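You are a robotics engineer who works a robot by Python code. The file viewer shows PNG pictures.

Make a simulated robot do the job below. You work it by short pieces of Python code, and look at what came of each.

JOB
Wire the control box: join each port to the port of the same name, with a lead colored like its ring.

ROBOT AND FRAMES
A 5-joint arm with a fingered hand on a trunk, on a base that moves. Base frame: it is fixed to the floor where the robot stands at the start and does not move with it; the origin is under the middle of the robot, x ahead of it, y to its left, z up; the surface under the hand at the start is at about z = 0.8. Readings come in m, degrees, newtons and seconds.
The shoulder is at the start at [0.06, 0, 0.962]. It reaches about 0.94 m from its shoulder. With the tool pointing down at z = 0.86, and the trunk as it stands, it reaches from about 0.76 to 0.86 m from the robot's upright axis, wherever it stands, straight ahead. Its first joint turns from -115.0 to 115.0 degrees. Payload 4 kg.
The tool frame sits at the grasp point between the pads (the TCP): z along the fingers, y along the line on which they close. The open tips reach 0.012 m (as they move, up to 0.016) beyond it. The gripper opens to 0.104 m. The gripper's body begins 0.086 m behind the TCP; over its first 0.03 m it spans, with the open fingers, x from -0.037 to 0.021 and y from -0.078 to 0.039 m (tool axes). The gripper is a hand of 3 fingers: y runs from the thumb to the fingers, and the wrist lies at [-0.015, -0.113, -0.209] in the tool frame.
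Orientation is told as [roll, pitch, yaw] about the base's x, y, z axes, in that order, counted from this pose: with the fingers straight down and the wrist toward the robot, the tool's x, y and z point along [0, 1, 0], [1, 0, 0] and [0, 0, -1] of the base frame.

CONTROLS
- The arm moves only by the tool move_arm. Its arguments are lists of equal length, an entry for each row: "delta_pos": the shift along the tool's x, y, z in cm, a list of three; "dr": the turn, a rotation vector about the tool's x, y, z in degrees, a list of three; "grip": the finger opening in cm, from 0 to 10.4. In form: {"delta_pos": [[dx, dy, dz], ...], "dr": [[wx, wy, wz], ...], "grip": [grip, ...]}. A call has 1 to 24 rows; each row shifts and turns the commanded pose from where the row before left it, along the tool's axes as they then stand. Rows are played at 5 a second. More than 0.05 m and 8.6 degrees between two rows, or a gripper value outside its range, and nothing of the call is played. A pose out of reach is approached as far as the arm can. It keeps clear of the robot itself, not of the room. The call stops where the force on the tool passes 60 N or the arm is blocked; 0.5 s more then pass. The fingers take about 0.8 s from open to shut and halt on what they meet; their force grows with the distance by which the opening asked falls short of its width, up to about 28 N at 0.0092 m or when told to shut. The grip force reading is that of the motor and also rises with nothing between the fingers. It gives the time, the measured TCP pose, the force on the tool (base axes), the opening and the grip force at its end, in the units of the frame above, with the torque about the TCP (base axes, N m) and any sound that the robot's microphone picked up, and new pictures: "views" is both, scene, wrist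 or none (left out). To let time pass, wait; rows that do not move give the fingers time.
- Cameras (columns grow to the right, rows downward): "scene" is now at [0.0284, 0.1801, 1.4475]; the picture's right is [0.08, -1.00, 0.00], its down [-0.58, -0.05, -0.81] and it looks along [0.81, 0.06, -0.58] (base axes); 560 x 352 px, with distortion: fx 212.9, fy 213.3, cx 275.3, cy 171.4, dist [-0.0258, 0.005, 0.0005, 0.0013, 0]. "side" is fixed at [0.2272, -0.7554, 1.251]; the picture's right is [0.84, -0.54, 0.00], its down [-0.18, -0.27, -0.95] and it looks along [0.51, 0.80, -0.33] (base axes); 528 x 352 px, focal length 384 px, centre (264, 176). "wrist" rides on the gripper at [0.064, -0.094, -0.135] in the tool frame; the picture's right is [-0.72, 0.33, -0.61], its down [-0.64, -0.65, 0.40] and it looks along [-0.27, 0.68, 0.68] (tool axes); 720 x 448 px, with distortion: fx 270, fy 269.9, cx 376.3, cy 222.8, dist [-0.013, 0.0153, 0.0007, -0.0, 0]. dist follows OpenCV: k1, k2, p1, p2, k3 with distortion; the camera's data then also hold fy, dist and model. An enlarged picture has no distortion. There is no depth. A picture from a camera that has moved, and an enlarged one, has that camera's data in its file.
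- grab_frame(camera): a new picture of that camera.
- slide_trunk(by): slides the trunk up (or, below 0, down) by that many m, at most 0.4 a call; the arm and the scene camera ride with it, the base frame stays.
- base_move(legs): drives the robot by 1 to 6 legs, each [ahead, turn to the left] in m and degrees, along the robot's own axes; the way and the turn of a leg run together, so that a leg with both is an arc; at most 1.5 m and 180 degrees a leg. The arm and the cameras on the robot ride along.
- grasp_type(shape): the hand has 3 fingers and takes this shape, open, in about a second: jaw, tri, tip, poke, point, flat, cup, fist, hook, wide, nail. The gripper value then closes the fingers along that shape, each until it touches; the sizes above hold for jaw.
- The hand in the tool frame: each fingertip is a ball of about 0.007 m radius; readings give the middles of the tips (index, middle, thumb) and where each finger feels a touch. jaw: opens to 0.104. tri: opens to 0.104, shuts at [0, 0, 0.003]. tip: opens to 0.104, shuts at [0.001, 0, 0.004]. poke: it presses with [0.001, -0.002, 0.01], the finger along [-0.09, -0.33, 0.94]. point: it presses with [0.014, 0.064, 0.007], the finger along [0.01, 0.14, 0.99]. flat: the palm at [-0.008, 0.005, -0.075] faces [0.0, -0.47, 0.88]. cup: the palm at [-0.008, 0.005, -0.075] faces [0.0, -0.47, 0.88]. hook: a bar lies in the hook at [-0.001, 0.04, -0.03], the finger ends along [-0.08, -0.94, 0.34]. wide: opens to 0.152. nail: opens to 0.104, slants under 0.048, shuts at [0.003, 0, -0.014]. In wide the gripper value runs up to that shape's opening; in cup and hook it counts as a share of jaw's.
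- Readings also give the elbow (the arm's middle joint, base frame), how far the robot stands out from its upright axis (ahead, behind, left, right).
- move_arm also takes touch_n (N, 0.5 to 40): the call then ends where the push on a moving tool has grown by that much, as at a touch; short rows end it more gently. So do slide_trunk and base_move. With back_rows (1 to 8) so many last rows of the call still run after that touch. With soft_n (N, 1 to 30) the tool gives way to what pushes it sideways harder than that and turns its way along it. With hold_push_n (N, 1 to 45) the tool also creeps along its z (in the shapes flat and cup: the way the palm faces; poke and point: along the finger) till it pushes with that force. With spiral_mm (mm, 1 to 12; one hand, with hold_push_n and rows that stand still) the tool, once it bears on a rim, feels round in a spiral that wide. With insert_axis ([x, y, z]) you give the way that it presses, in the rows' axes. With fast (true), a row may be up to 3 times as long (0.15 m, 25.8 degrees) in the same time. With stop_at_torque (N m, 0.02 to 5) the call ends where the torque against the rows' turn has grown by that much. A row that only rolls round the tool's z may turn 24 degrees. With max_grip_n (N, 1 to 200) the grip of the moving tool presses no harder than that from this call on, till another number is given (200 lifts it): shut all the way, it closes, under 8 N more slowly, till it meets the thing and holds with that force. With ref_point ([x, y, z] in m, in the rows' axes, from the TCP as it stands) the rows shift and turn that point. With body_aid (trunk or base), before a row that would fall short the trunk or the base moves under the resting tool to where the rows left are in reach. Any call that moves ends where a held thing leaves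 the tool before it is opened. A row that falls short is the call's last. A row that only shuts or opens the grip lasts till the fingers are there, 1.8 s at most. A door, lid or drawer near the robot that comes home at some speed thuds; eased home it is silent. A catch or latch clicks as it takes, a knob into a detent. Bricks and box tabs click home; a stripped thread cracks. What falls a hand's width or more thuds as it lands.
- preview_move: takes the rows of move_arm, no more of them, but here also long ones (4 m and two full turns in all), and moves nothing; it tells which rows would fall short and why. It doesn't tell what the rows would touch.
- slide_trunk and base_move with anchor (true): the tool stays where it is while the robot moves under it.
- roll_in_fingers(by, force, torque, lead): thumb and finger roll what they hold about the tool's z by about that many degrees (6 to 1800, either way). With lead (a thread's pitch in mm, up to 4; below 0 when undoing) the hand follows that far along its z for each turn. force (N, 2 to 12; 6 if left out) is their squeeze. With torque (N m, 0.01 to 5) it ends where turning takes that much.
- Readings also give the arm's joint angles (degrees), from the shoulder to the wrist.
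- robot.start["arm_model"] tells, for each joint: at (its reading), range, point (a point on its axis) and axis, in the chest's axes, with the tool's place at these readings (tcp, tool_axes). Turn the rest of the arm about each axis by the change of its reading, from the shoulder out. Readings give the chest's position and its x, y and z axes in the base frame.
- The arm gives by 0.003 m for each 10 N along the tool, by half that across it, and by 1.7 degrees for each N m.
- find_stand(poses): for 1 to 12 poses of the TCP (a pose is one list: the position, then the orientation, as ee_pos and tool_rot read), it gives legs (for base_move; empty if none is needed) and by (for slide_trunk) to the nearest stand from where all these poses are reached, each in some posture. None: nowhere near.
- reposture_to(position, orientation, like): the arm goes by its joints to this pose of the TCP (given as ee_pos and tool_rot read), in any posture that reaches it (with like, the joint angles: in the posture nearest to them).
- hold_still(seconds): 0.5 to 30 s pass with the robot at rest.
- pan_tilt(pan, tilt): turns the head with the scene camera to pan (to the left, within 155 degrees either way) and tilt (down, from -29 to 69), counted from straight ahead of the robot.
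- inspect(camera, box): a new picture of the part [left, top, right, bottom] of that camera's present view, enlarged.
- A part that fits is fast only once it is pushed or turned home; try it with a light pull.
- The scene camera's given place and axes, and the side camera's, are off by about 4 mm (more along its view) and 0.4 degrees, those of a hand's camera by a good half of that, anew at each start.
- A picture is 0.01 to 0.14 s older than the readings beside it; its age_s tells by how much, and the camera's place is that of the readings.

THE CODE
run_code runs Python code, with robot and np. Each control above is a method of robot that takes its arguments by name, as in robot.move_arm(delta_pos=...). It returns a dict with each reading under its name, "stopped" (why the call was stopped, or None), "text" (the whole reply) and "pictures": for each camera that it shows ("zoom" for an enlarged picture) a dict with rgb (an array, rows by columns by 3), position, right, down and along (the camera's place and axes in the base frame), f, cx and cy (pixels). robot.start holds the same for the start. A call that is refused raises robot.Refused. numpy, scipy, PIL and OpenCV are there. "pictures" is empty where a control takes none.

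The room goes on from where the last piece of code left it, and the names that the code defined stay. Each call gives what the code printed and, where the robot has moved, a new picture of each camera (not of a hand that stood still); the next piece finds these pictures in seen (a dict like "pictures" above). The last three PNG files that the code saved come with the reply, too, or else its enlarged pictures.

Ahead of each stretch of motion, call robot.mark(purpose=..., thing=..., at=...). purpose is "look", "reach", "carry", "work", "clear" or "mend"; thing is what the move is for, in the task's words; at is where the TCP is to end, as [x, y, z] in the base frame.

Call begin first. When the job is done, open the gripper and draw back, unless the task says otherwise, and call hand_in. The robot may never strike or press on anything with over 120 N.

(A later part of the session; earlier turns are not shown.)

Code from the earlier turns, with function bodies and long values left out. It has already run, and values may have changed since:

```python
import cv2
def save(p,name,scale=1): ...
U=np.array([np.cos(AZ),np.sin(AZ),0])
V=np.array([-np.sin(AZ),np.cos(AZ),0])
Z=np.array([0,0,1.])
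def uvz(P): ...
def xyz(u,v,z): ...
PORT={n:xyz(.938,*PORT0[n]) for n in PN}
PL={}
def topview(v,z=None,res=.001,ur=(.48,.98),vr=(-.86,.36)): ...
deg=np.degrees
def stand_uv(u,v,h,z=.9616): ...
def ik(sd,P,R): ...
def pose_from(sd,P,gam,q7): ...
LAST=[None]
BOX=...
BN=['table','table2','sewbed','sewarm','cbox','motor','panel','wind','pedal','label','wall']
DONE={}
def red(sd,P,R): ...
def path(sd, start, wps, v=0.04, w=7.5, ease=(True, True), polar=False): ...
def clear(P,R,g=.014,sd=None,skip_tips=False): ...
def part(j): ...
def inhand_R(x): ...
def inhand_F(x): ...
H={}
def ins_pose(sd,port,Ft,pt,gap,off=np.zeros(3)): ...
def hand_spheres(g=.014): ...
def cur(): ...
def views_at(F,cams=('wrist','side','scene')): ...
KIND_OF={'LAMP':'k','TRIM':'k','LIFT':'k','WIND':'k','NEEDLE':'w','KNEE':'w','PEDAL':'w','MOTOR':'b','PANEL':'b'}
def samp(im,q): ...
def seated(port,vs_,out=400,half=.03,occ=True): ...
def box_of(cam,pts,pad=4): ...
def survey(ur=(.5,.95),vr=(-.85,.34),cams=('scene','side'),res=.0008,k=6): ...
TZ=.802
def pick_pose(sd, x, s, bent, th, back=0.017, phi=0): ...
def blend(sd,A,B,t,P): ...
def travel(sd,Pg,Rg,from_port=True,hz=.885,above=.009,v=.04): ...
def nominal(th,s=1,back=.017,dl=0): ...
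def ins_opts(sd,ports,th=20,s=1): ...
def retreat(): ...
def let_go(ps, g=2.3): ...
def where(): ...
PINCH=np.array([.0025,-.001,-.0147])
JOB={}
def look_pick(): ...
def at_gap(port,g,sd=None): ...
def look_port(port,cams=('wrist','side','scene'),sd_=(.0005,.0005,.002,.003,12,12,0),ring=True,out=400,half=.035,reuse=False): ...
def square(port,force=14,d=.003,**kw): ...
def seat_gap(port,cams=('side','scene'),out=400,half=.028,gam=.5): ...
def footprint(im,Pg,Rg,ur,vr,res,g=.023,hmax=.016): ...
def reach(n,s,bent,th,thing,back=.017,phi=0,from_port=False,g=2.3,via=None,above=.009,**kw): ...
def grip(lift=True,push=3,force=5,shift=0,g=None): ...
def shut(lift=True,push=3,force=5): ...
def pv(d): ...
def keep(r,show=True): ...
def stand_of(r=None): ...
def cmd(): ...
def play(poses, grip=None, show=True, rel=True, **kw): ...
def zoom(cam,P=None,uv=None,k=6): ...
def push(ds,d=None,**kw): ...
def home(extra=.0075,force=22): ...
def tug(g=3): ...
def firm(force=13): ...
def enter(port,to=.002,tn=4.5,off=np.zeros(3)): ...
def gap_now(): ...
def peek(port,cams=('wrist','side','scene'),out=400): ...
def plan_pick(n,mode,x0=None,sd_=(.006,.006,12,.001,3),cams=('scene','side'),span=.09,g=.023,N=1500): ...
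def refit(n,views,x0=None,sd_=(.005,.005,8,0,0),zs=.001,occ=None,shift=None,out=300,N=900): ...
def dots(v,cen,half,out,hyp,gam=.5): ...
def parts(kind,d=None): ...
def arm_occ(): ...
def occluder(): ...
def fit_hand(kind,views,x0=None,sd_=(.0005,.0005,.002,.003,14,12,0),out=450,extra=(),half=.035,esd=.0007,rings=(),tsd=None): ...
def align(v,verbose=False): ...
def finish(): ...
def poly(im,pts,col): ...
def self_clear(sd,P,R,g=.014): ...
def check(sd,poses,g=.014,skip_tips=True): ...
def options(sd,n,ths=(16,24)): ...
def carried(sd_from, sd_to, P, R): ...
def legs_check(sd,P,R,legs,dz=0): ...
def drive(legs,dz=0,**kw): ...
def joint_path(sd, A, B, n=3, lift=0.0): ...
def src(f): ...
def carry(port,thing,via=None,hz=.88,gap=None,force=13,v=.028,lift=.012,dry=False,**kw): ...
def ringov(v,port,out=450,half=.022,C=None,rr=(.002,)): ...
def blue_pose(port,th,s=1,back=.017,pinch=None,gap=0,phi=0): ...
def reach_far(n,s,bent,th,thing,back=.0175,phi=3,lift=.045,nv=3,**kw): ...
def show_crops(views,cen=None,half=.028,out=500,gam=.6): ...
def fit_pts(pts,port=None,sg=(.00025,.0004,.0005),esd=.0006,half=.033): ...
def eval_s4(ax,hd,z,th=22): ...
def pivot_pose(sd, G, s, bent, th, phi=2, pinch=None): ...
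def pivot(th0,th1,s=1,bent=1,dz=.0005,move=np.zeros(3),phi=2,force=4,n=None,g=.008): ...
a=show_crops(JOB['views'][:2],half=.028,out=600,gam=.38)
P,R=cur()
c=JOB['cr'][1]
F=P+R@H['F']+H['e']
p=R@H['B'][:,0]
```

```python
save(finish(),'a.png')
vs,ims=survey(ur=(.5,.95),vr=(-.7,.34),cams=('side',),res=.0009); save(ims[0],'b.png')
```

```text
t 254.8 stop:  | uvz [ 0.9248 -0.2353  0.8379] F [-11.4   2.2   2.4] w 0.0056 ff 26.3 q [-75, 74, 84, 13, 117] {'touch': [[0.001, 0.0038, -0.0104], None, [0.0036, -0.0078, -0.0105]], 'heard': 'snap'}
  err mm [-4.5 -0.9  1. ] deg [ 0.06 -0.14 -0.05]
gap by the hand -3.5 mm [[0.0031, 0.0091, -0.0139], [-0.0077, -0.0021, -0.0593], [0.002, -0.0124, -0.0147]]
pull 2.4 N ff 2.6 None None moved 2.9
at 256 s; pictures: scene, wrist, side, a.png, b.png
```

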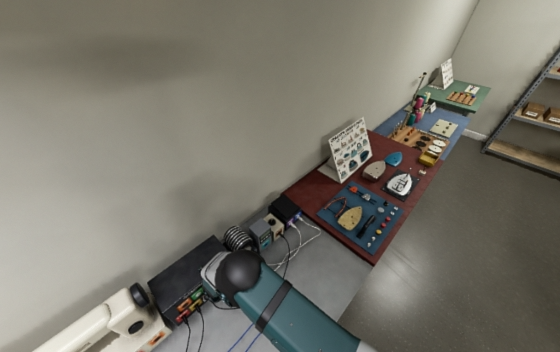

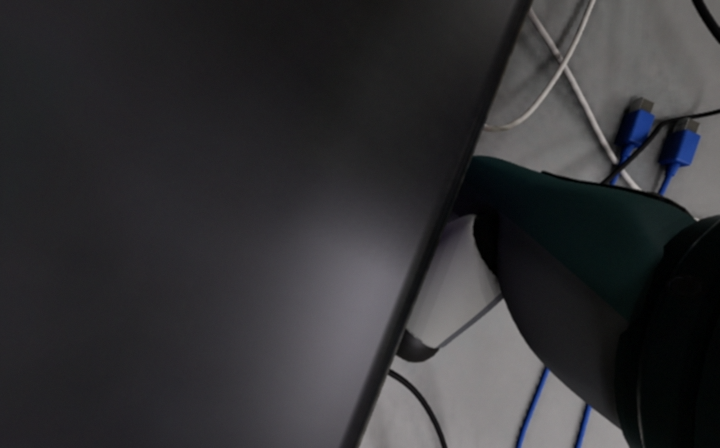

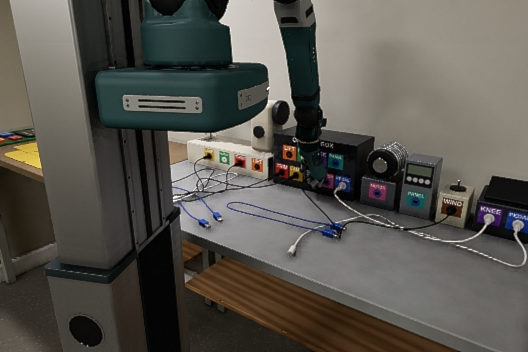

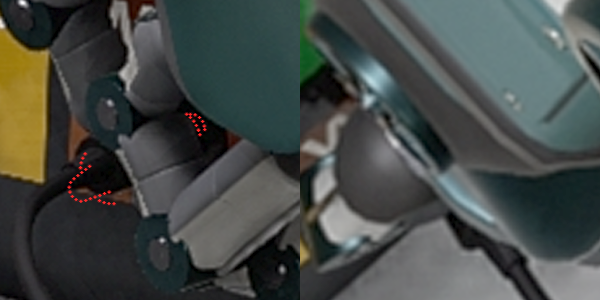

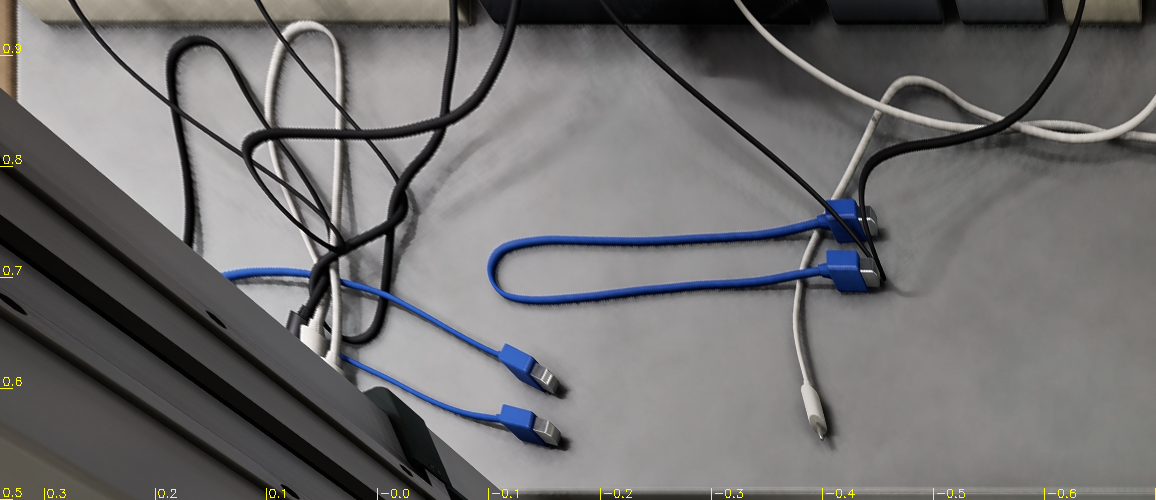

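```python
for n,x in dict(k1a=(.578,.193,170),k1b=(.63,.07,175),w1a=(.615,.05,178),w1b=(.59,.037,180),b1a=(.56,-.15,-101),b1b=(.61,-.15,-118),w2b=(.565,-.392,-170),b2a=(.703,-.44,-90),b2b=(.749,-.44,-90)).items(): PL[n]=np.array([*x,TZ,0.])
def opts2(sd,n,ths=(-25,-15,-5,10,24),s=1,lim=16,phi=2,g=.023):
    for b in (1,-1):
        o=[(th,pick_pose(sd,PL[n],s,b,th,.0175,phi)) for th in ths]; o=[(th,p) for th,p in o if p is not None and abs(p[2])<lim]
        if o: print(' ',n,'s%+d bent%+d'%(s,b),' '.join('[th%d dl%.0f mg%.0f body%.2f cl%.3f]'%(th,p[2],ik(sd,*p[:2])['mg'],self_clear(sd,*p[:2]),clear(*p[:2],g,sd,True)[0]) for th,p in o))
s0=stand_of(); ax=uvz(np.r_[s0.xy,0])[:2]
for hd in (-30,-5):
    sd=stand_uv(*ax,hd,s0.z); print(hd,uvz(sd.S))
    for n in ('k1a','k1b','w1a','w1b'): opts2(sd,n)
    ins_opts(sd,['dNEEDLE','dLIFT','cLIFT','cNEEDLE','cKNEE'],22,1)
save(ims[0][:30,:30],'a.png')
```

```text
-30 [ 0.3865 -0.3157  1.3173]
  k1a s+1 bent+1 [th-15 dl7 mg15 body0.08 cl0.010] [th-5 dl-7 mg16 body0.08 cl0.011]
  k1b s+1 bent+1 [th-25 dl2 mg26 body0.08 cl0.009] [th-15 dl-10 mg27 body0.09 cl0.010]
  w1a s+1 bent+1 [th-25 dl-1 mg26 body0.07 cl0.009] [th-15 dl-13 mg27 body0.08 cl0.010]
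  w1b s+1 bent+1 [th-25 dl-1 mg24 body0.06 cl0.009] [th-15 dl-13 mg25 body0.06 cl0.010]
  dNEEDLE s+1 mg27 D0.635 q[-69, 85, 61, 11, 145] roll54 (-0.0024, 'dTRIM', 'index8')
  dLIFT s+1 mg40 D0.568 q[-57, 76, 83, 1, 132] roll48 (0.0103, 'sewbed', 'index4')
  cLIFT s+1 mg46 D0.501 q[-45, 62, 101, -1, 119] roll44 (0.0103, 'cbox', 'index4')
  cNEEDLE s+1 mg44 D0.492 q[-39, 61, 103, -2, 113] roll42 (0.0103, 'cbox', 'index4')
  cKNEE s+1 mg43 D0.487 q[-33, 61, 104, -2, 107] roll40 (0.0103, 'cbox', 'index4')
-5 [ 0.3943 -0.2909  1.3173]
  k1a s+1 bent+1 [th-15 dl7 mg40 body0.09 cl0.010] [th-5 dl-7 mg41 body0.09 cl0.011]
  k1b s+1 bent+1 [th-25 dl1 mg35 body0.04 cl0.009] [th-15 dl-11 mg36 body0.05 cl0.010]
  w1a s+1 bent+1 [th-25 dl-2 mg31 body0.03 cl0.009] [th-15 dl-14 mg32 body0.04 cl0.010]
  w1b s+1 bent+1 [th-25 dl-2 mg28 body0.01 cl0.009] [th-15 dl-14 mg29 body0.02 cl0.010]
  dNEEDLE s+1 mg28 D0.617 q[-43, 82, 68, 8, 144] roll53 (-0.0024, 'dTRIM', 'index8')
  dLIFT s+1 mg42 D0.553 q[-30, 75, 87, -1, 130] roll48 (0.0103, 'sewbed', 'index4')
  cLIFT s+1 mg44 D0.490 q[-17, 61, 103, -2, 116] roll43 (0.0103, 'cbox', 'index4')
  cNEEDLE s+1 mg42 D0.482 q[-11, 61, 105, -3, 110] roll41 (0.0103, 'cbox', 'index4')
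  cKNEE s+1 mg41 D0.480 q[-5, 60, 106, -3, 104] roll39 (0.0103, 'cbox', 'index4')
at 256 s; pictures: a.png
```

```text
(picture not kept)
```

```python
robot.mark(purpose='look',thing='bunched black and white leads',at=cur()[0].round(3).tolist())
r=robot.pan_tilt(pan=55,tilt=64); keep(r)
vs,ims=survey(ur=(.5,.95),vr=(-.25,.33),cams=('scene',),res=.0005); save(ims[0],'a.png')
vs2,ims2=survey(ur=(.6,.95),vr=(-.6,-.25),cams=('scene',),res=.0005); save(ims2[0],'b.png')
```

```text
t 257.7 stop:  | uvz [ 0.9219 -0.2346  0.8374] F [ 0.9 -3.9 -0.7] w 0.0069 ff 3.0 q [-75, 73, 85, 12, 117] {'touch': [[0.0017, 0.0053, -0.012], None, [0.0029, -0.0087, -0.0121]]}
at 258 s; pictures: scene, wrist, side, a.png, b.png
```

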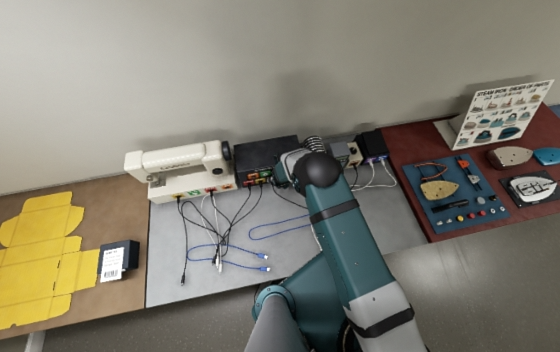

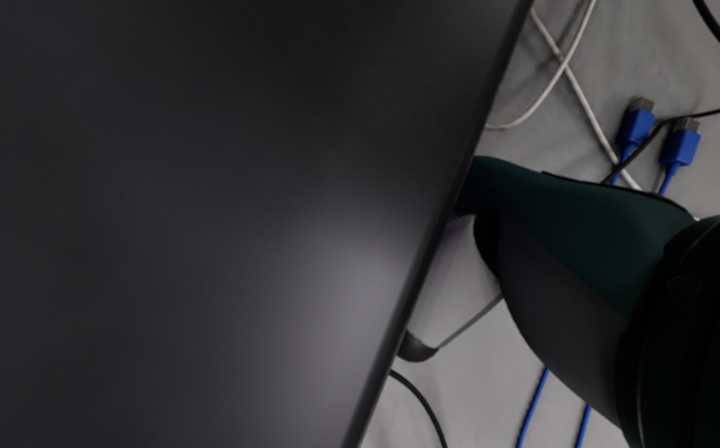

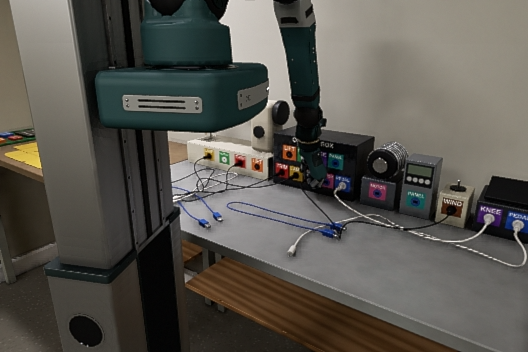

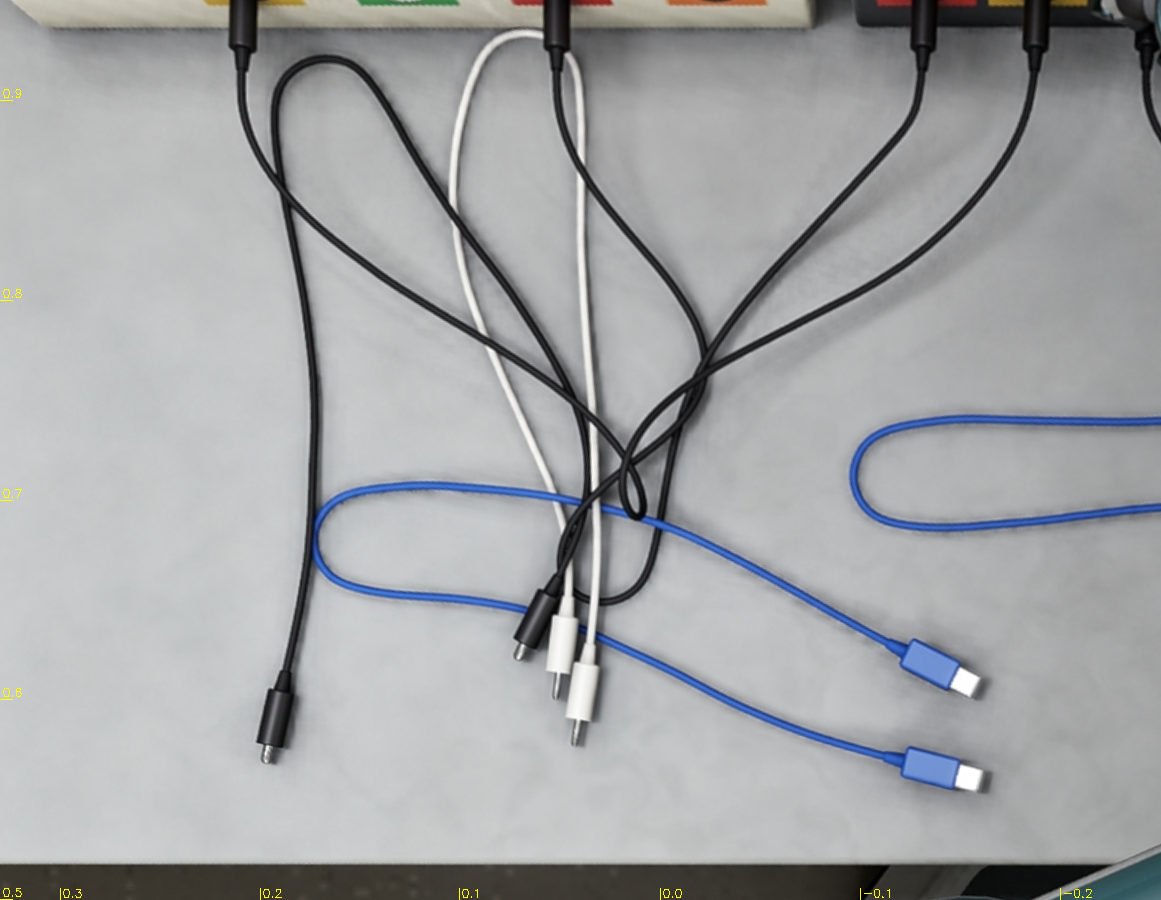

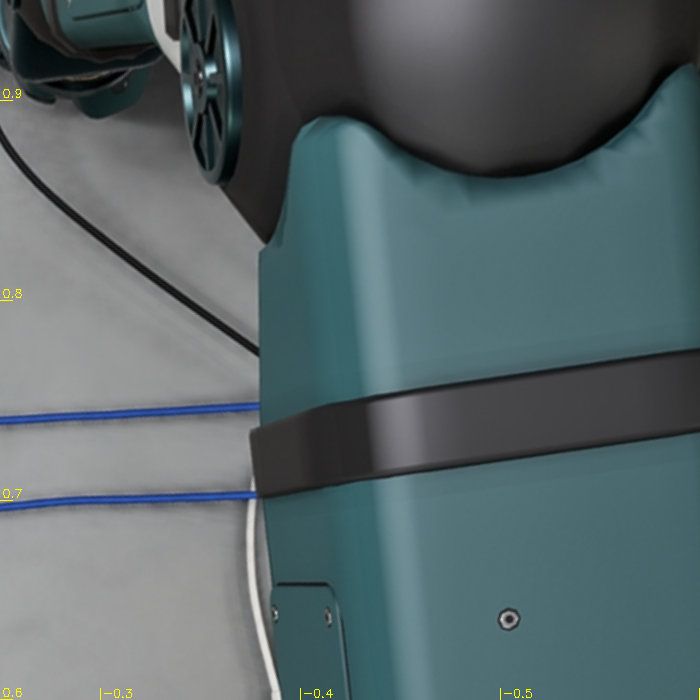

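```python
t=topview(vs[0],TZ+.005,.00022,(.57,.81),(-.06,.12)); t=np.clip((t/255.)**.6*255,0,255).astype(np.uint8); save(t,'a.png')
z=robot.inspect(camera='side',box=[165,155,253,214])['pictures']['zoom']['rgb']; save(cv2.resize(np.clip((z/255.)**.6*255,0,255).astype(np.uint8),None,fx=2,fy=2,interpolation=cv2.INTER_CUBIC),'b.png')
JOB['pv']=vs
im=[refit(n,vs,x0=x,sd_=(.002,.002,4,0,0),out=250) for n,x in (('k1a',(.577,.194,170,TZ,0)),('k1b',(.628,.067,155,TZ,0)),('w1a',(.614,.05,175,TZ,0)),('w1b',(.59,.04,176,TZ,0)),('b1a',(.562,-.149,-101,TZ,0)),('b1b',(.611,-.147,-118,TZ,0)))]
save(np.hstack(im),'c.png')
```

```text
k1a [  0.5776   0.1951 166.8197   0.802   -0.3017] [('scene', 128, 0.74)] moved [0.6 1.1]
k1b [  0.628    0.0677 153.0112   0.802   -2.1407] [('scene', 118, 0.71)] moved [-0.   0.7]
w1a [  0.6143   0.0511 172.2439   0.802    1.0526] [('scene', 130, 0.64)] moved [0.3 1.1]
w1b [  0.5907   0.0412 170.758    0.802    0.9789] [('scene', 132, 0.81)] moved [0.7 1.2]
b1a [   0.5622   -0.1483 -105.6592    0.802    -2.1871] [('scene', 144, 0.51)] moved [0.2 0.7]
b1b [   0.6119   -0.1474 -115.981     0.802    -0.4028] [('scene', 129, 0.53)] moved [ 0.9 -0.4]
at 258 s; pictures: a.png, b.png, c.png
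```

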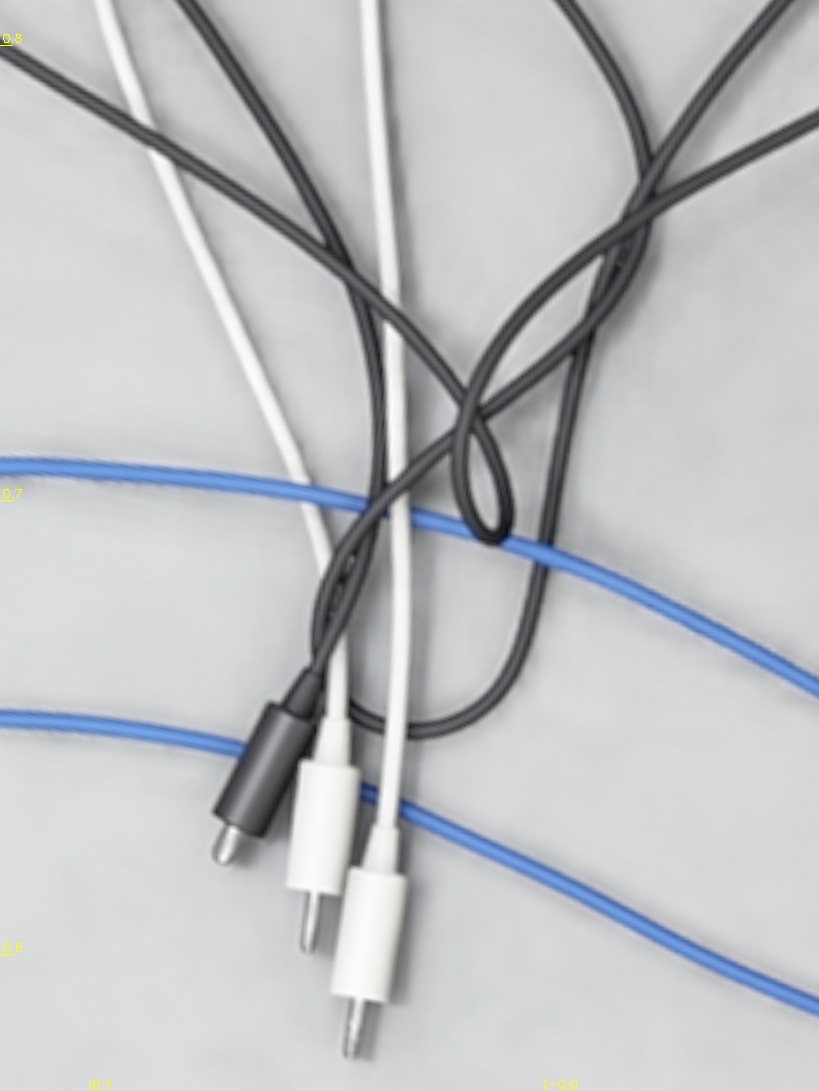

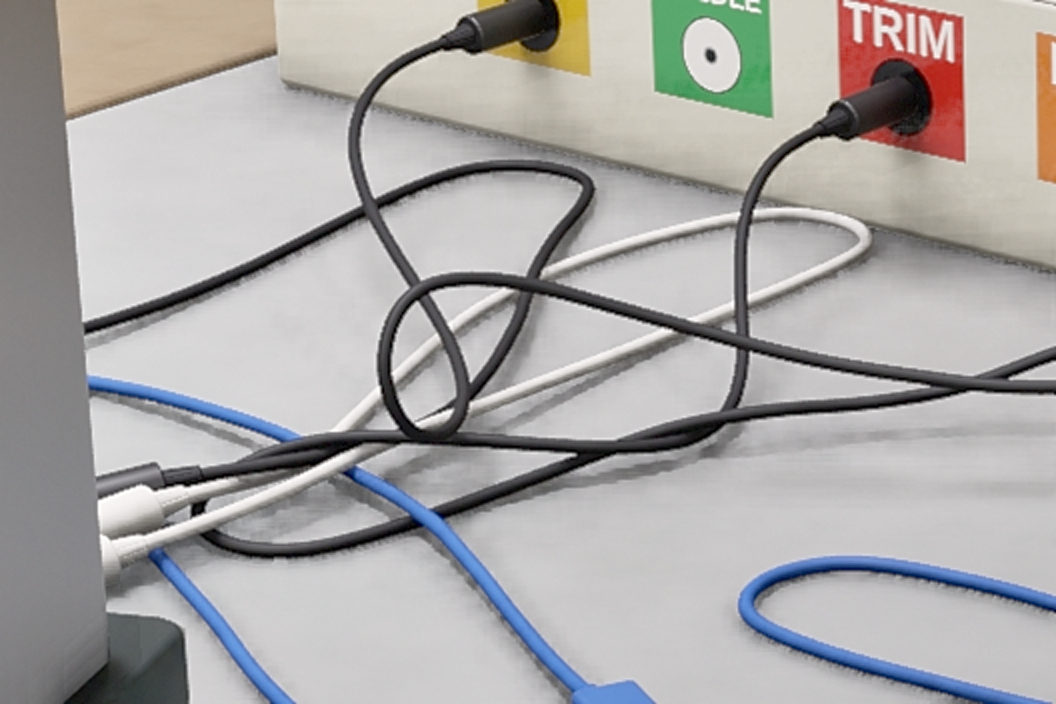

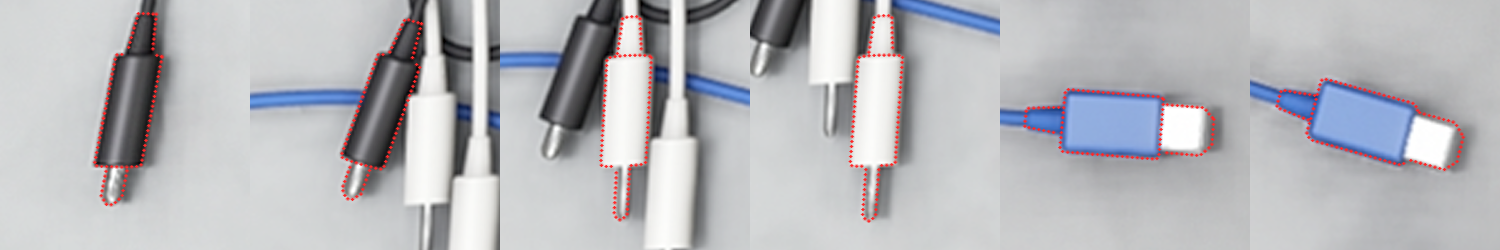

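```python
s0=stand_of()
for legs in ([[0,42]],[[-.12,42]],[[-.1,0],[-.08,45]]):
    sd,c=legs_check(s0,xyz(.82,-.24,.92),cur()[1],legs); print(uvz(sd.S).round(3))
    for n in ('k1a','k1b','w1a','w1b'): opts2(sd,n,ths=(-32,-25,-15,-5))
    for th in (18,24,28):
        for dl in (-6,0,6):
            o=ins_pose(sd,'dNEEDLE',*nominal(th,1,.016,dl),0); print('   th',th,'dl',dl,'roll %.0f mg %.0f'%(deg(np.arcsin(-o[1][2,1])),ik(sd,*o)['mg']),clear(*o,.008,sd,True),end=';')
        print()
print(hand_spheres(.008)[10:20]*1e3)
```

```text
end axis [ 0.335 -0.286] heading -25 hand [[0.66, 0.07, 0.92]] clear (0.0995, 'cWIND', 'index2') leg 0.256 mast 0.063 plate 0.322
[ 0.389 -0.311  1.317]
  k1a s+1 bent+1 [th-15 dl10 mg20 body0.09 cl0.010] [th-5 dl-4 mg21 body0.09 cl0.011]
  k1b s+1 bent+1 [th-15 dl12 mg32 body0.08 cl0.010] [th-5 dl-2 mg34 body0.08 cl0.011]
  w1a s+1 bent+1 [th-32 dl11 mg30 body0.06 cl0.008] [th-25 dl5 mg31 body0.06 cl0.009] [th-15 dl-7 mg32 body0.07 cl0.010]
  w1b s+1 bent+1 [th-32 dl15 mg28 body0.05 cl0.008] [th-25 dl8 mg29 body0.05 cl0.009] [th-15 dl-4 mg30 body0.06 cl0.010]
   th 18 dl -6 roll 48 mg 27 (0.0002, 'dTRIM', 'index8');   th 18 dl 0 roll 50 mg 31 (-0.0022, 'dTRIM', 'index8');   th 18 dl 6 roll 52 mg 35 (-0.0034, 'dTRIM', 'index8');
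   th 24 dl -6 roll 53 mg 21 (-0.001, 'dTRIM', 'index8');   th 24 dl 0 roll 56 mg 25 (-0.0036, 'dTRIM', 'index9');   th 24 dl 6 roll 57 mg 29 (-0.0072, 'dTRIM', 'index9');
   th 28 dl -6 roll 57 mg 18 (-0.0041, 'dTRIM', 'index9');   th 28 dl 0 roll 60 mg 21 (-0.009, 'dTRIM', 'index9');   th 28 dl 6 roll 61 mg 25 (-0.01, 'dTRIM', 'index9');
end axis [ 0.253 -0.202] heading -25 hand [[0.58, 0.16, 0.92]] clear (0.1037, 'cWIND', 'index3') leg 0.233 mast 0.068 plate 0.322
[ 0.307 -0.227  1.317]
  k1a s+1 bent+1 [th-32 dl16 mg31 body0.09 cl0.008] [th-25 dl9 mg31 body0.09 cl0.009] [th-15 dl-2 mg32 body0.10 cl0.010] [th-5 dl-16 mg33 body0.10 cl0.011]
  k1b s+1 bent+1 [th-32 dl15 mg35 body0.04 cl0.008] [th-25 dl8 mg35 body0.05 cl0.009] [th-15 dl-3 mg36 body0.05 cl0.010]
  w1a s+1 bent+1 [th-32 dl-5 mg32 body0.03 cl0.008] [th-25 dl-11 mg33 body0.04 cl0.009]
  w1b s+1 bent+1 [th-32 dl-2 mg29 body0.02 cl0.008] [th-25 dl-8 mg29 body0.02 cl0.009]
   th 18 dl -6 roll 45 mg 20 (0.0024, 'dTRIM', 'index8');   th 18 dl 0 roll 46 mg 32 (0.0003, 'dTRIM', 'index8');   th 18 dl 6 roll 47 mg 42 (-0.0011, 'dTRIM', 'index8');
   th 24 dl -6 roll 49 mg 32 (0.0002, 'dTRIM', 'index8');   th 24 dl 0 roll 50 mg 36 (-0.0016, 'dTRIM', 'index8');   th 24 dl 6 roll 51 mg 41 (-0.0026, 'dTRIM', 'index8');
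   th 28 dl -6 roll 52 mg 29 (0.0003, 'dTRIM', 'index8');   th 28 dl 0 roll 53 mg 33 (-0.0018, 'dTRIM', 'index9');   th 28 dl 6 roll 53 mg 37 (-0.0043, 'dTRIM', 'index9');
end axis [ 0.239 -0.14 ] heading -22 hand [[0.78, -0.15, 0.92], [0.55, 0.24, 0.92]] clear (0.1002, 'cWIND', 'index0') leg 0.185 mast 0.060 plate 0.322
[ 0.295 -0.162  1.317]
  k1a s+1 bent+1 [th-32 dl10 mg38 body0.06 cl0.008] [th-25 dl4 mg38 body0.06 cl0.009] [th-15 dl-8 mg39 body0.07 cl0.010]
  k1b s+1 bent+1 [th-32 dl7 mg31 body0.03 cl0.008] [th-25 dl0 mg31 body0.03 cl0.009] [th-15 dl-11 mg32 body0.04 cl0.010]
  w1a s+1 bent+1 [th-32 dl-13 mg29 body0.02 cl0.008]
  w1b s+1 bent+1 [th-32 dl-11 mg26 body0.01 cl0.008]
   th 18 dl -6 roll 44 mg 35 (0.0036, 'dTRIM', 'index8');   th 18 dl 0 roll 45 mg 46 (0.0018, 'dTRIM', 'index8');   th 18 dl 6 roll 45 mg 52 (0.0007, 'dTRIM', 'index8');
   th 24 dl -6 roll 47 mg 38 (0.0014, 'dTRIM', 'index8');   th 24 dl 0 roll 48 mg 42 (-0.0005, 'dTRIM', 'index8');   th 24 dl 6 roll 48 mg 47 (-0.0018, 'dTRIM', 'index8');
   th 28 dl -6 roll 50 mg 34 (0.0008, 'dTRIM', 'index8');   th 28 dl 0 roll 51 mg 39 (-0.0008, 'dTRIM', 'index8');   th 28 dl 6 roll 50 mg 43 (-0.0019, 'dTRIM', 'index8');
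[[  2.      11.     -14.       7.    ]
 [  2.6667  15.2    -17.3333   7.5   ]
 [  3.3333  19.4    -20.6667   8.    ]
 [  4.      23.6    -24.       8.5   ]
 [  5.      28.8    -30.       8.8333]
 [  6.      34.     -36.       9.1667]
 [  7.      39.2    -42.       9.5   ]
 [  8.6667  34.8    -54.6667   9.6667]
 [ 10.3333  30.4    -67.3333   9.8333]
 [ 12.      26.     -80.      10.    ]]
at 258 s; pictures: none, as the robot has not moved
```

```python
def clear(P,R,g=.014,sd=None,skip_tips=False):
    Hs=hand_spheres(g); ix=np.arange(len(Hs))
    if skip_tips: m=np.linalg.norm((Hs[:,:3]-PINCH)*[1,0,1],axis=1)>.013; Hs=Hs[m]; ix=ix[m]
    C=P+Hs[:,:3]@R.T; r=Hs[:,3]
    if sd is not None:
        i=ik(sd,P,R); t=np.linspace(0,1,8)[:,None]; C=np.vstack([C,i['W']*(1-t)+i['E']*t,i['E']*(1-t)+sd.S*t]); r=np.r_[r,np.linspace(.058,.075,8),np.full(8,.075)]; ix=np.r_[ix,100+np.arange(16)]
    C=uvz(C); best=(9,'',None)
    for n,b in zip(BN,BOX):
        b=np.array(b).reshape(3,2); d=np.linalg.norm(np.maximum(0,np.maximum(b[:,0]-C,C-b[:,1])),axis=1)-r; j=np.argmin(d)
        if d[j]<best[0]: best=(round(float(d[j]),4),n,part(int(ix[j])))
    for n in DONE:
        q=uvz(PORT[n]); rho=np.hypot(C[:,1]-q[1],C[:,2]-q[2]); a=q[0]-C[:,0]; rb=.0095 if KIND_OF[n[1:]]=='b' else .0063
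        d=np.minimum(np.hypot(np.maximum(0,rho-rb),np.maximum(0,a-.028)),np.hypot(np.maximum(0,rho-.0033),np.maximum(0,a-.042)))-r; j=np.argmin(d)
        if d[j]<best[0]: best=(round(float(d[j]),4),n,part(int(ix[j])))
    return best
s0=stand_of()
for legs in ([[-.11,0],[-.07,72]],[[-.11,0],[-.07,90]],[[-.10,0],[-.10,90]]):
    sd,c=legs_check(s0,xyz(.80,-.27,.95),cur()[1],legs); print(uvz(sd.S).round(3))
    for n in ('k1a','k1b','w1a','w1b'): opts2(sd,n,ths=(-36,-30,-22,-15))
    ins_opts(sd,['dNEEDLE','dLIFT','cLIFT','cNEEDLE'],20,1)
    o=ins_pose(sd,'dNEEDLE',*nominal(20,1,.014),0); print('   open',clear(*o,.019,sd,True),clear(*o,.023,sd,True))
```

```text
end axis [ 0.235 -0.151] heading 5 hand [[0.76, -0.17, 0.95], [0.36, 0.3, 0.95]] clear (0.1295, 'cbox', 'thumb3') leg 0.187 mast 0.060 plate 0.322
[ 0.294 -0.146  1.317]
  k1a s+1 bent+1 [th-36 dl12 mg36 body0.07 cl0.007] [th-30 dl7 mg36 body0.07 cl0.008] [th-22 dl-1 mg37 body0.08 cl0.009] [th-15 dl-9 mg38 body0.09 cl0.010]
  k1b s+1 bent+1 [th-36 dl8 mg30 body0.10 cl0.007] [th-30 dl3 mg30 body0.11 cl0.008] [th-22 dl-5 mg30 body0.11 cl0.009] [th-15 dl-13 mg31 body0.12 cl0.010]
  w1a s+1 bent+1 [th-36 dl-12 mg28 body0.09 cl0.007]
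  w1b s+1 bent+1 [th-36 dl-10 mg25 body0.08 cl0.007] [th-30 dl-15 mg25 body0.08 cl0.008]
  dNEEDLE s+1 mg47 D0.642 q[-17, 85, 59, 20, 125] roll45 (0.0052, 'dTRIM', 'index8')
  dLIFT s+1 mg61 D0.608 q[-3, 79, 71, 14, 111] roll41 (0.0098, 'sewbed', 'index4')
  cLIFT s+1 mg66 D0.578 q[9, 69, 81, 15, 99] roll38 (0.0098, 'cbox', 'index4')
  cNEEDLE s+1 mg68 D0.583 q[14, 69, 79, 16, 93] roll36 (0.0098, 'cbox', 'index4')
   open (0.0042, 'dTRIM', 'index8') (0.0039, 'dTRIM', 'index7')
end axis [ 0.232 -0.161] heading 23 hand [[0.76, -0.17, 0.95], [0.22, 0.3, 0.95]] clear (0.1295, 'cbox', 'thumb3') leg 0.191 mast 0.060 plate 0.322
[ 0.287 -0.138  1.317]
  k1a s+1 bent+1 [th-36 dl11 mg36 body0.13 cl0.007] [th-30 dl6 mg36 body0.13 cl0.008] [th-22 dl-2 mg37 body0.14 cl0.009] [th-15 dl-11 mg37 body0.15 cl0.010]
  k1b s+1 bent+1 [th-36 dl7 mg30 body0.13 cl0.007] [th-30 dl2 mg30 body0.13 cl0.008] [th-22 dl-6 mg30 body0.14 cl0.009] [th-15 dl-15 mg31 body0.15 cl0.010]
  w1a s+1 bent+1 [th-36 dl-13 mg28 body0.12 cl0.007]
  w1b s+1 bent+1 [th-36 dl-11 mg25 body0.11 cl0.007]
  dNEEDLE s+1 mg48 D0.645 q[2, 85, 57, 21, 124] roll45 (0.0055, 'dTRIM', 'index8')
  dLIFT s+1 mg62 D0.614 q[16, 80, 69, 15, 110] roll41 (0.0098, 'sewbed', 'index4')
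  cLIFT s+1 mg68 D0.585 q[28, 70, 79, 16, 98] roll38 (0.0098, 'cbox', 'index4')
  cNEEDLE s+1 mg70 D0.590 q[33, 70, 77, 17, 93] roll36 (0.0098, 'cbox', 'index4')
   open (0.0044, 'dTRIM', 'index7') (0.0039, 'dTRIM', 'index7')
end axis [ 0.211 -0.161] heading 23 hand [[0.76, -0.18, 0.95], [0.2, 0.3, 0.95]] clear (0.1291, 'cbox', 'thumb3') leg 0.193 mast 0.060 plate 0.322
[ 0.266 -0.137  1.317]
  k1a s+1 bent+1 [th-36 dl8 mg38 body0.14 cl0.007] [th-30 dl4 mg38 body0.14 cl0.008] [th-22 dl-4 mg39 body0.15 cl0.009] [th-15 dl-13 mg40 body0.15 cl0.010]
  k1b s+1 bent+1 [th-36 dl5 mg32 body0.14 cl0.007] [th-30 dl0 mg32 body0.15 cl0.008] [th-22 dl-8 mg33 body0.15 cl0.009]
  w1a s+1 bent+1 [th-36 dl-15 mg30 body0.13 cl0.007]
  w1b s+1 bent+1 [th-36 dl-13 mg27 body0.12 cl0.007]
  dNEEDLE s+1 mg34 D0.663 q[3, 89, 48, 26, 123] roll45 (0.0057, 'dTRIM', 'index8')
  dLIFT s+1 mg62 D0.633 q[16, 83, 62, 19, 110] roll41 (0.0098, 'sewbed', 'index4')
  cLIFT s+1 mg74 D0.605 q[28, 72, 72, 20, 98] roll38 (0.0098, 'cbox', 'index4')
  cNEEDLE s+1 mg76 D0.610 q[32, 73, 71, 21, 93] roll36 (0.0098, 'cbox', 'index4')
   open (0.0044, 'dTRIM', 'index7') (0.0039, 'dTRIM', 'index7')
at 258 s; pictures: none, as the robot has not moved
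```

```python
sd=stand_of(); P,R=cur(); w=retreat(); E=xyz(.825,-.295,.925); w.append((E,pose_from(sd,E,*(red(sd,*w[-1])[3:]+[6,-30]))))
ps=path(sd,(P,R),w); mg,cl=check(sd,ps,.023)
legs=[[-.065,0],[-.07,58]]
sM,c=legs_check(sd,*w[-1],legs); print(uvz(sM.S).round(3))
for n in ('k1a','k1b','w1a','w1b'): opts2(sM,n,ths=(-36,-30,-22,-15))
ins_opts(sM,['dNEEDLE'],20,1)
assert mg>1 and cl>.002 and c>.03
robot.mark(purpose='clear',thing='control box WIND plug',at=E.round(3).tolist())
r=let_go(ps,2.3)
robot.mark(purpose='reach',thing='black lead for LIFT',at=pick_pose(sM,PL['k1a'],1,1,-14,.0175,2)[0].round(3).tolist())
drive(legs)
save(plan_pick('k1a',(1,1,-14,.0175,2),sd_=(.002,.002,3,0,0),cams=('side','scene')),'a.png')
```

```text
rows 8 margin 30 clear (0.0128, 'cbox', 'thumb4') at row 0 body 0.089 end q [-68.  53. 117.  -6.  85.]
end axis [ 0.256 -0.185] heading -9 hand [[0.8, -0.24, 0.92], [0.52, 0.23, 0.92]] clear (0.0926, 'cbox', 'index6') leg 0.211 mast 0.058 plate 0.322
[ 0.315 -0.194  1.317]
  k1a s+1 bent+1 [th-30 dl13 mg40 body0.06 cl0.008] [th-22 dl5 mg41 body0.06 cl0.009] [th-15 dl-4 mg42 body0.06 cl0.010]
  k1b s+1 bent+1 [th-36 dl15 mg31 body0.04 cl0.007] [th-30 dl10 mg31 body0.05 cl0.008] [th-22 dl2 mg31 body0.05 cl0.009] [th-15 dl-6 mg32 body0.06 cl0.010]
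  w1a s+1 bent+1 [th-36 dl-4 mg29 body0.04 cl0.007] [th-30 dl-9 mg29 body0.04 cl0.008]
  w1b s+1 bent+1 [th-36 dl-2 mg26 body0.02 cl0.007] [th-30 dl-7 mg26 body0.03 cl0.008] [th-22 dl-15 mg26 body0.03 cl0.009]
  dNEEDLE s+1 mg42 D0.641 q[-35, 85, 59, 19, 130] roll47 (0.0039, 'dTRIM', 'index8')
t 260.2 stop:  | uvz [ 0.8255 -0.2947  0.9245] F [ 0.2 -0.7  0. ] w 0.0226 ff 0.1 q [-68, 53, 117, -6, 85] {}
end axis [ 0.256 -0.185] heading -9 hand [[0.8, -0.23, 0.92], [0.52, 0.23, 0.92]] clear (0.0922, 'cbox', 'index6') leg 0.211 mast 0.058 plate 0.322
t 263.9 stop:  | uvz [0.5247 0.2249 0.9245] F [0.5 0.2 0.1] w 0.0226 ff 0.0 q [-68, 53, 117, -6, 85] {}
axis [ 0.255 -0.185] heading -8.9 shoulder [ 0.315 -0.194  1.319] out [0.286, 0.286, 0.477, 0.326]
k1a [  0.576    0.1942 167.49     0.8022  -0.0754] [('side', 152, 0.9), ('scene', 97, 0.13)] moved [-1.6 -1. ]
k1a s-1 bent-1 [th16 dl-3 mg17 body0.10] [th24 dl5 mg12 body0.09]
at 264 s; pictures: scene, wrist, side, a.png
```

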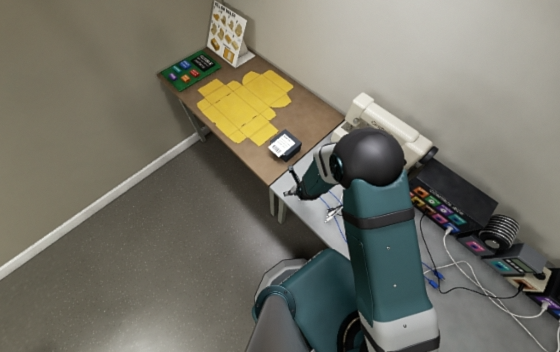

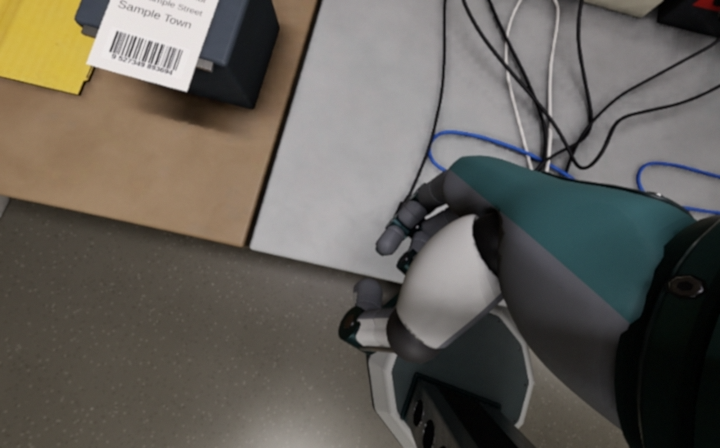

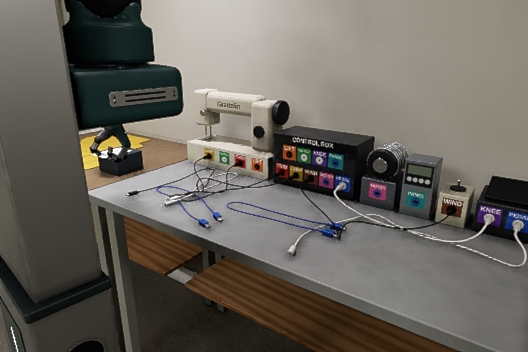

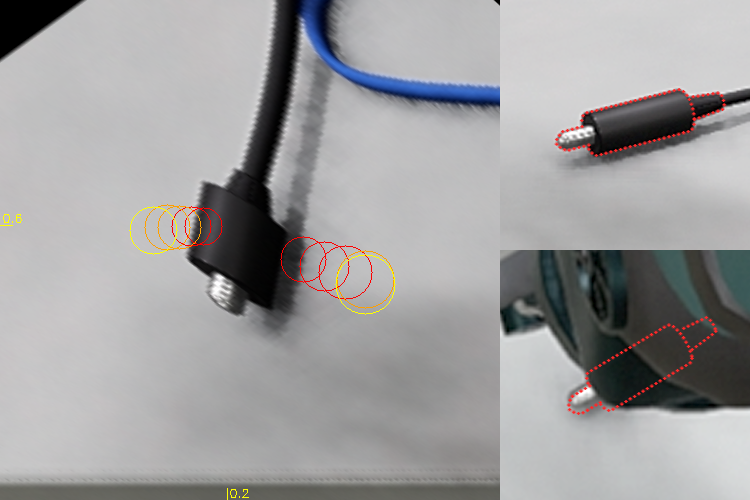

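```python
PL['k1a'][:2]+=[.001,.001]
sd=stand_of(); Pg,Rg,dl=pick_pose(sd,PL['k1a'],1,1,-14,.0175,2); top=(Pg+.04*Z,Rg); A=cur()
via=[blend(sd,A,top,.6,xyz(.572,.205,.885))]
save(reach('k1a',1,1,-14,'black lead for LIFT',back=.0175,phi=2,via=via,w=8.2),'a.png')
```

```text
rows 16 margin 30 clear (0.0195, 'table', 'index4') at row 15 body 0.064 end q [-62.  75. 106. -39. -24.]
t 267.4 stop:  | uvz [0.5999 0.1905 0.8036] F [-0.3  0.3 -0.4] w 0.0226 ff 0.1 q [-62, 75, 106, -38, -24] {}
k1a [  0.5772   0.1973 166.754    0.802   -1.3816] [('wrist', 125, 0.86)] moved [0.2 2.1]
to go mm [ 0.2  1.4 -8.5] dl -5 turn 0.1
at 267 s; pictures: scene, wrist, side, a.png
```

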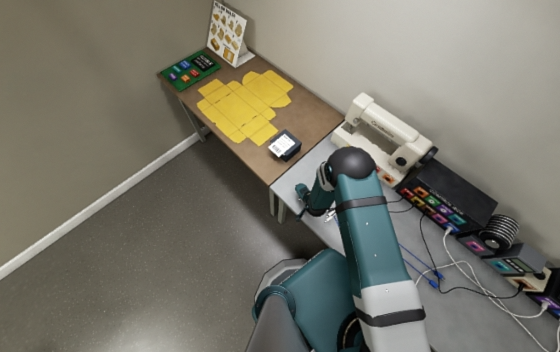

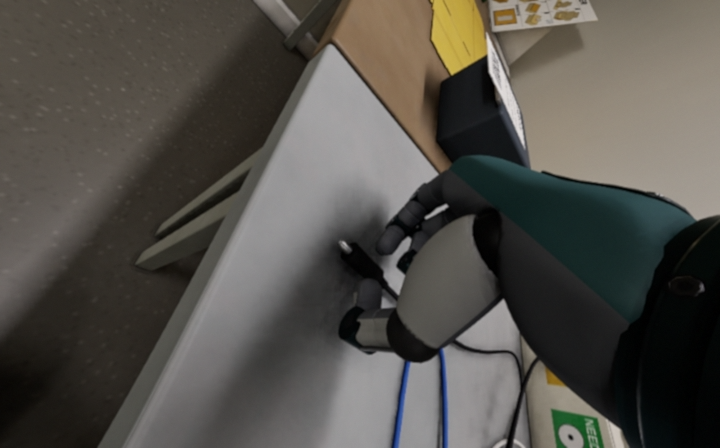

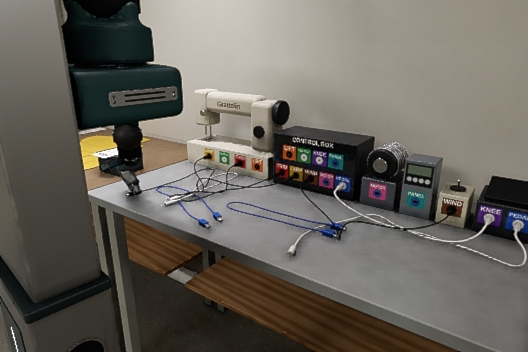

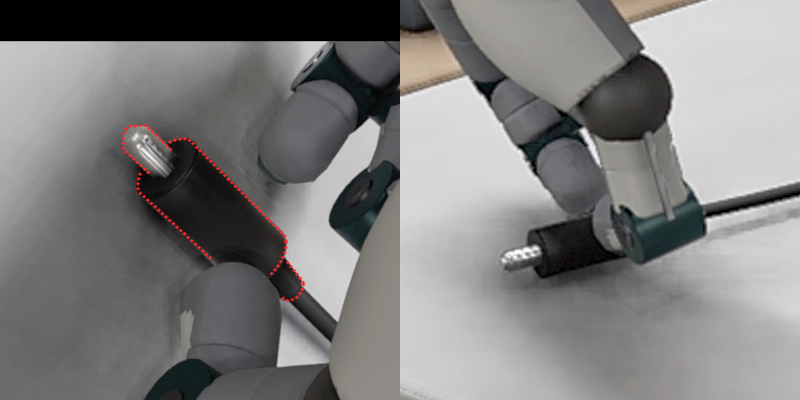

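```python
def grip_pivot(port,thing,th0,th1=29,move=np.zeros(3),cams=('wrist','side'),**kw):
    a=grip(push=4,lift=False,**kw); r=LAST[0]
    if not(.006<r['gripper_width']<.014 and r['finger_force']>3): print('ODD GRIP'); return a
    robot.mark(purpose='carry',thing=thing,at=ins_pose(stand_of(),port,*nominal(20,1),.022)[0].round(3).tolist())
    r=pivot(th0,th1,move=move); print(r['fingertips'])
    H['x'][:3]=0; H['x'][4]=th1-2; H['x'][5]=-6
    P,R=cur(); JOB['views']=views_at(P+R@PINCH,cams); JOB['port']=None
    return np.hstack([a,fit_hand(JOB['n'][0],JOB['views'],sd_=(.0005,.0005,.002,.003,10,10,0),out=400)])
save(grip_pivot('cLIFT','black lead to the control box LIFT port',-14,29,move=.012*U+.008*V),'a.png')
```

```text
down: stopped in row 7: th tips z [0.8072 0.8099] off [-0.2 -0.2  0.6] [[0.0055, 0.0153, -0.0066], None, None]
t 271.0 stop:  | uvz [0.5992 0.1914 0.794 ] F [-0.1 -0.4  5.4] w 0.0092 ff 5.1 q [-63, 77, 105, -39, -23] {'touch': [[0.0029, 0.0094, -0.009], None, [0.0032, -0.0078, -0.0141]]}
in hand: off [0.4 0.7] back 18.0 th -13.9 dl -4.0 roll -0.0 [('wrist', 119, 0.87)] e [ 0. -0. -0.]
rows 12 margin 43 clear (0.0061, 'table', 'middle3') at row 11 body 0.055 end q [-59.  82. 104. -50.  44.]
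t 273.8 stop:  | uvz [0.6043 0.2055 0.7938] F [-0.4 -0.3  1.3] w 0.0074 ff 3.3 q [-59, 82, 105, -50, 44] {'touch': [[0.0021, 0.0063, -0.0132], None, [0.0051, -0.008, -0.012]]}
[[0.0029, 0.0101, -0.0148], [-0.0087, -0.0036, -0.0542], [0.0022, -0.0133, -0.0162]]
in hand: off [-0.2  0.8] back 17.3 th 22.9 dl -7.3 roll 0.0 [('wrist', 120, 0.74), ('side', 68, 0.82)] e [-0.2 -0.2 -0.5]
at 274 s; pictures: scene, wrist, side, a.png
```

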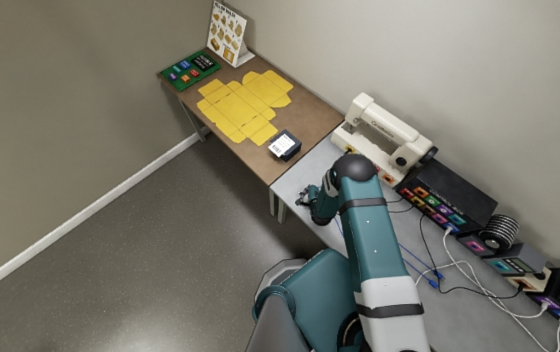

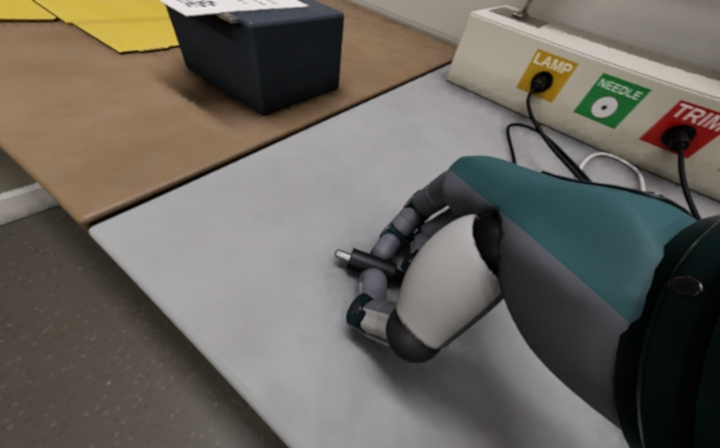

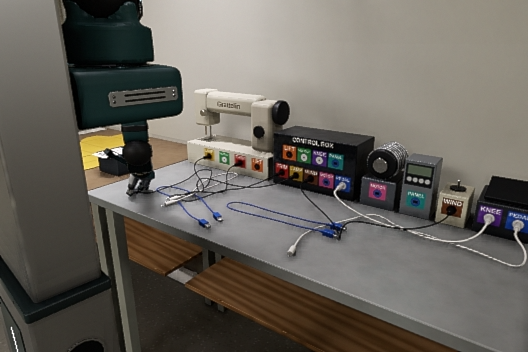

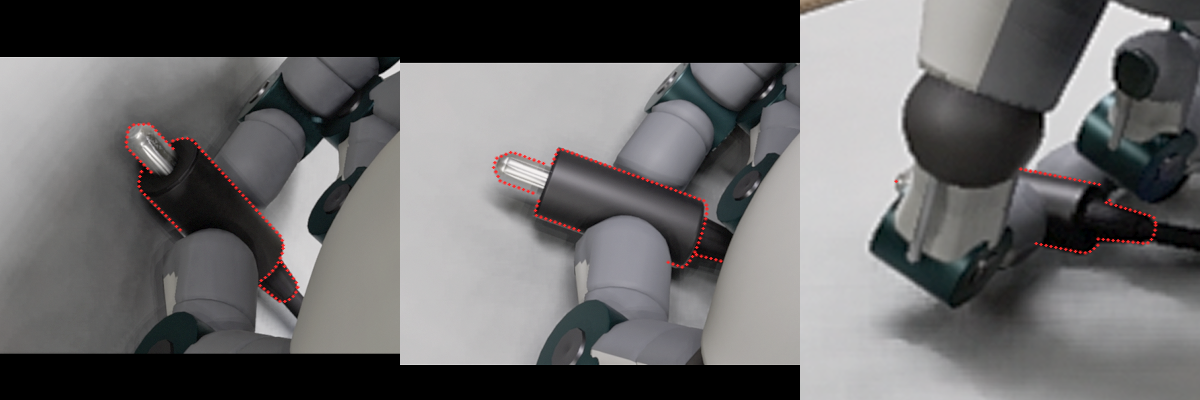

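```python
H['x'][4]=19; H['x'][5]=-3; H['F']=inhand_F(H['x']); H['B']=inhand_R(H['x'])
via=[(xyz(.64,.195,.875),.12),(xyz(.715,.13,.945),.4),(xyz(.785,0,.96),.7),(xyz(.825,-.115,.93),.92)]
ps=carry('cLIFT','',via=via,gap=.022,dry=True)
save(carry('cLIFT','black lead to the control box LIFT port',via=via,gap=.022,sd_=(.0005,.0005,.002,.002,10,10,0)),'a.png')
save(robot.inspect(camera='side',box=[120,110,330,250])['pictures']['zoom']['rgb'],'b.png')
```

```text
seated: margin 63 (0.0101, 'cbox', 'thumb4')
rows 24 margin 30 clear (0.0166, 'table', 'middle3') at row 0 body 0.054 end q [-10.  65.  89.  12. 105.]
seated: margin 63 (0.0101, 'cbox', 'thumb4')
rows 24 margin 30 clear (0.0166, 'table', 'middle3') at row 0 body 0.054 end q [-10.  65.  89.  12. 105.]
t 279.0 stop:  | uvz [ 0.8999 -0.1507  0.8976] F [-0.2  0.5 -0.2] w 0.005 ff 6.2 q [-10, 65, 89, 12, 106] {'touch': [[0.0019, 0.0049, -0.0126], None, [0.0028, -0.0086, -0.0125]]}
ring off by mm [ 0.1 -0.4] quality 1.00; in hand: off [-0.1 -0.6] back 18.1 th 11.4 dl -4.0 roll -0.0 [('wrist', 121, 0.68), ('side', 65, 0.51), ('scene', 56, 0.57)] e [-0.1  0.4 -0.3]
tip-port uvz mm [-12.4   0.9   1. ] face gap 21.8 yaw -4.2 pitch 6.2
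at 279 s; pictures: scene, wrist, side, a.png, b.png
```

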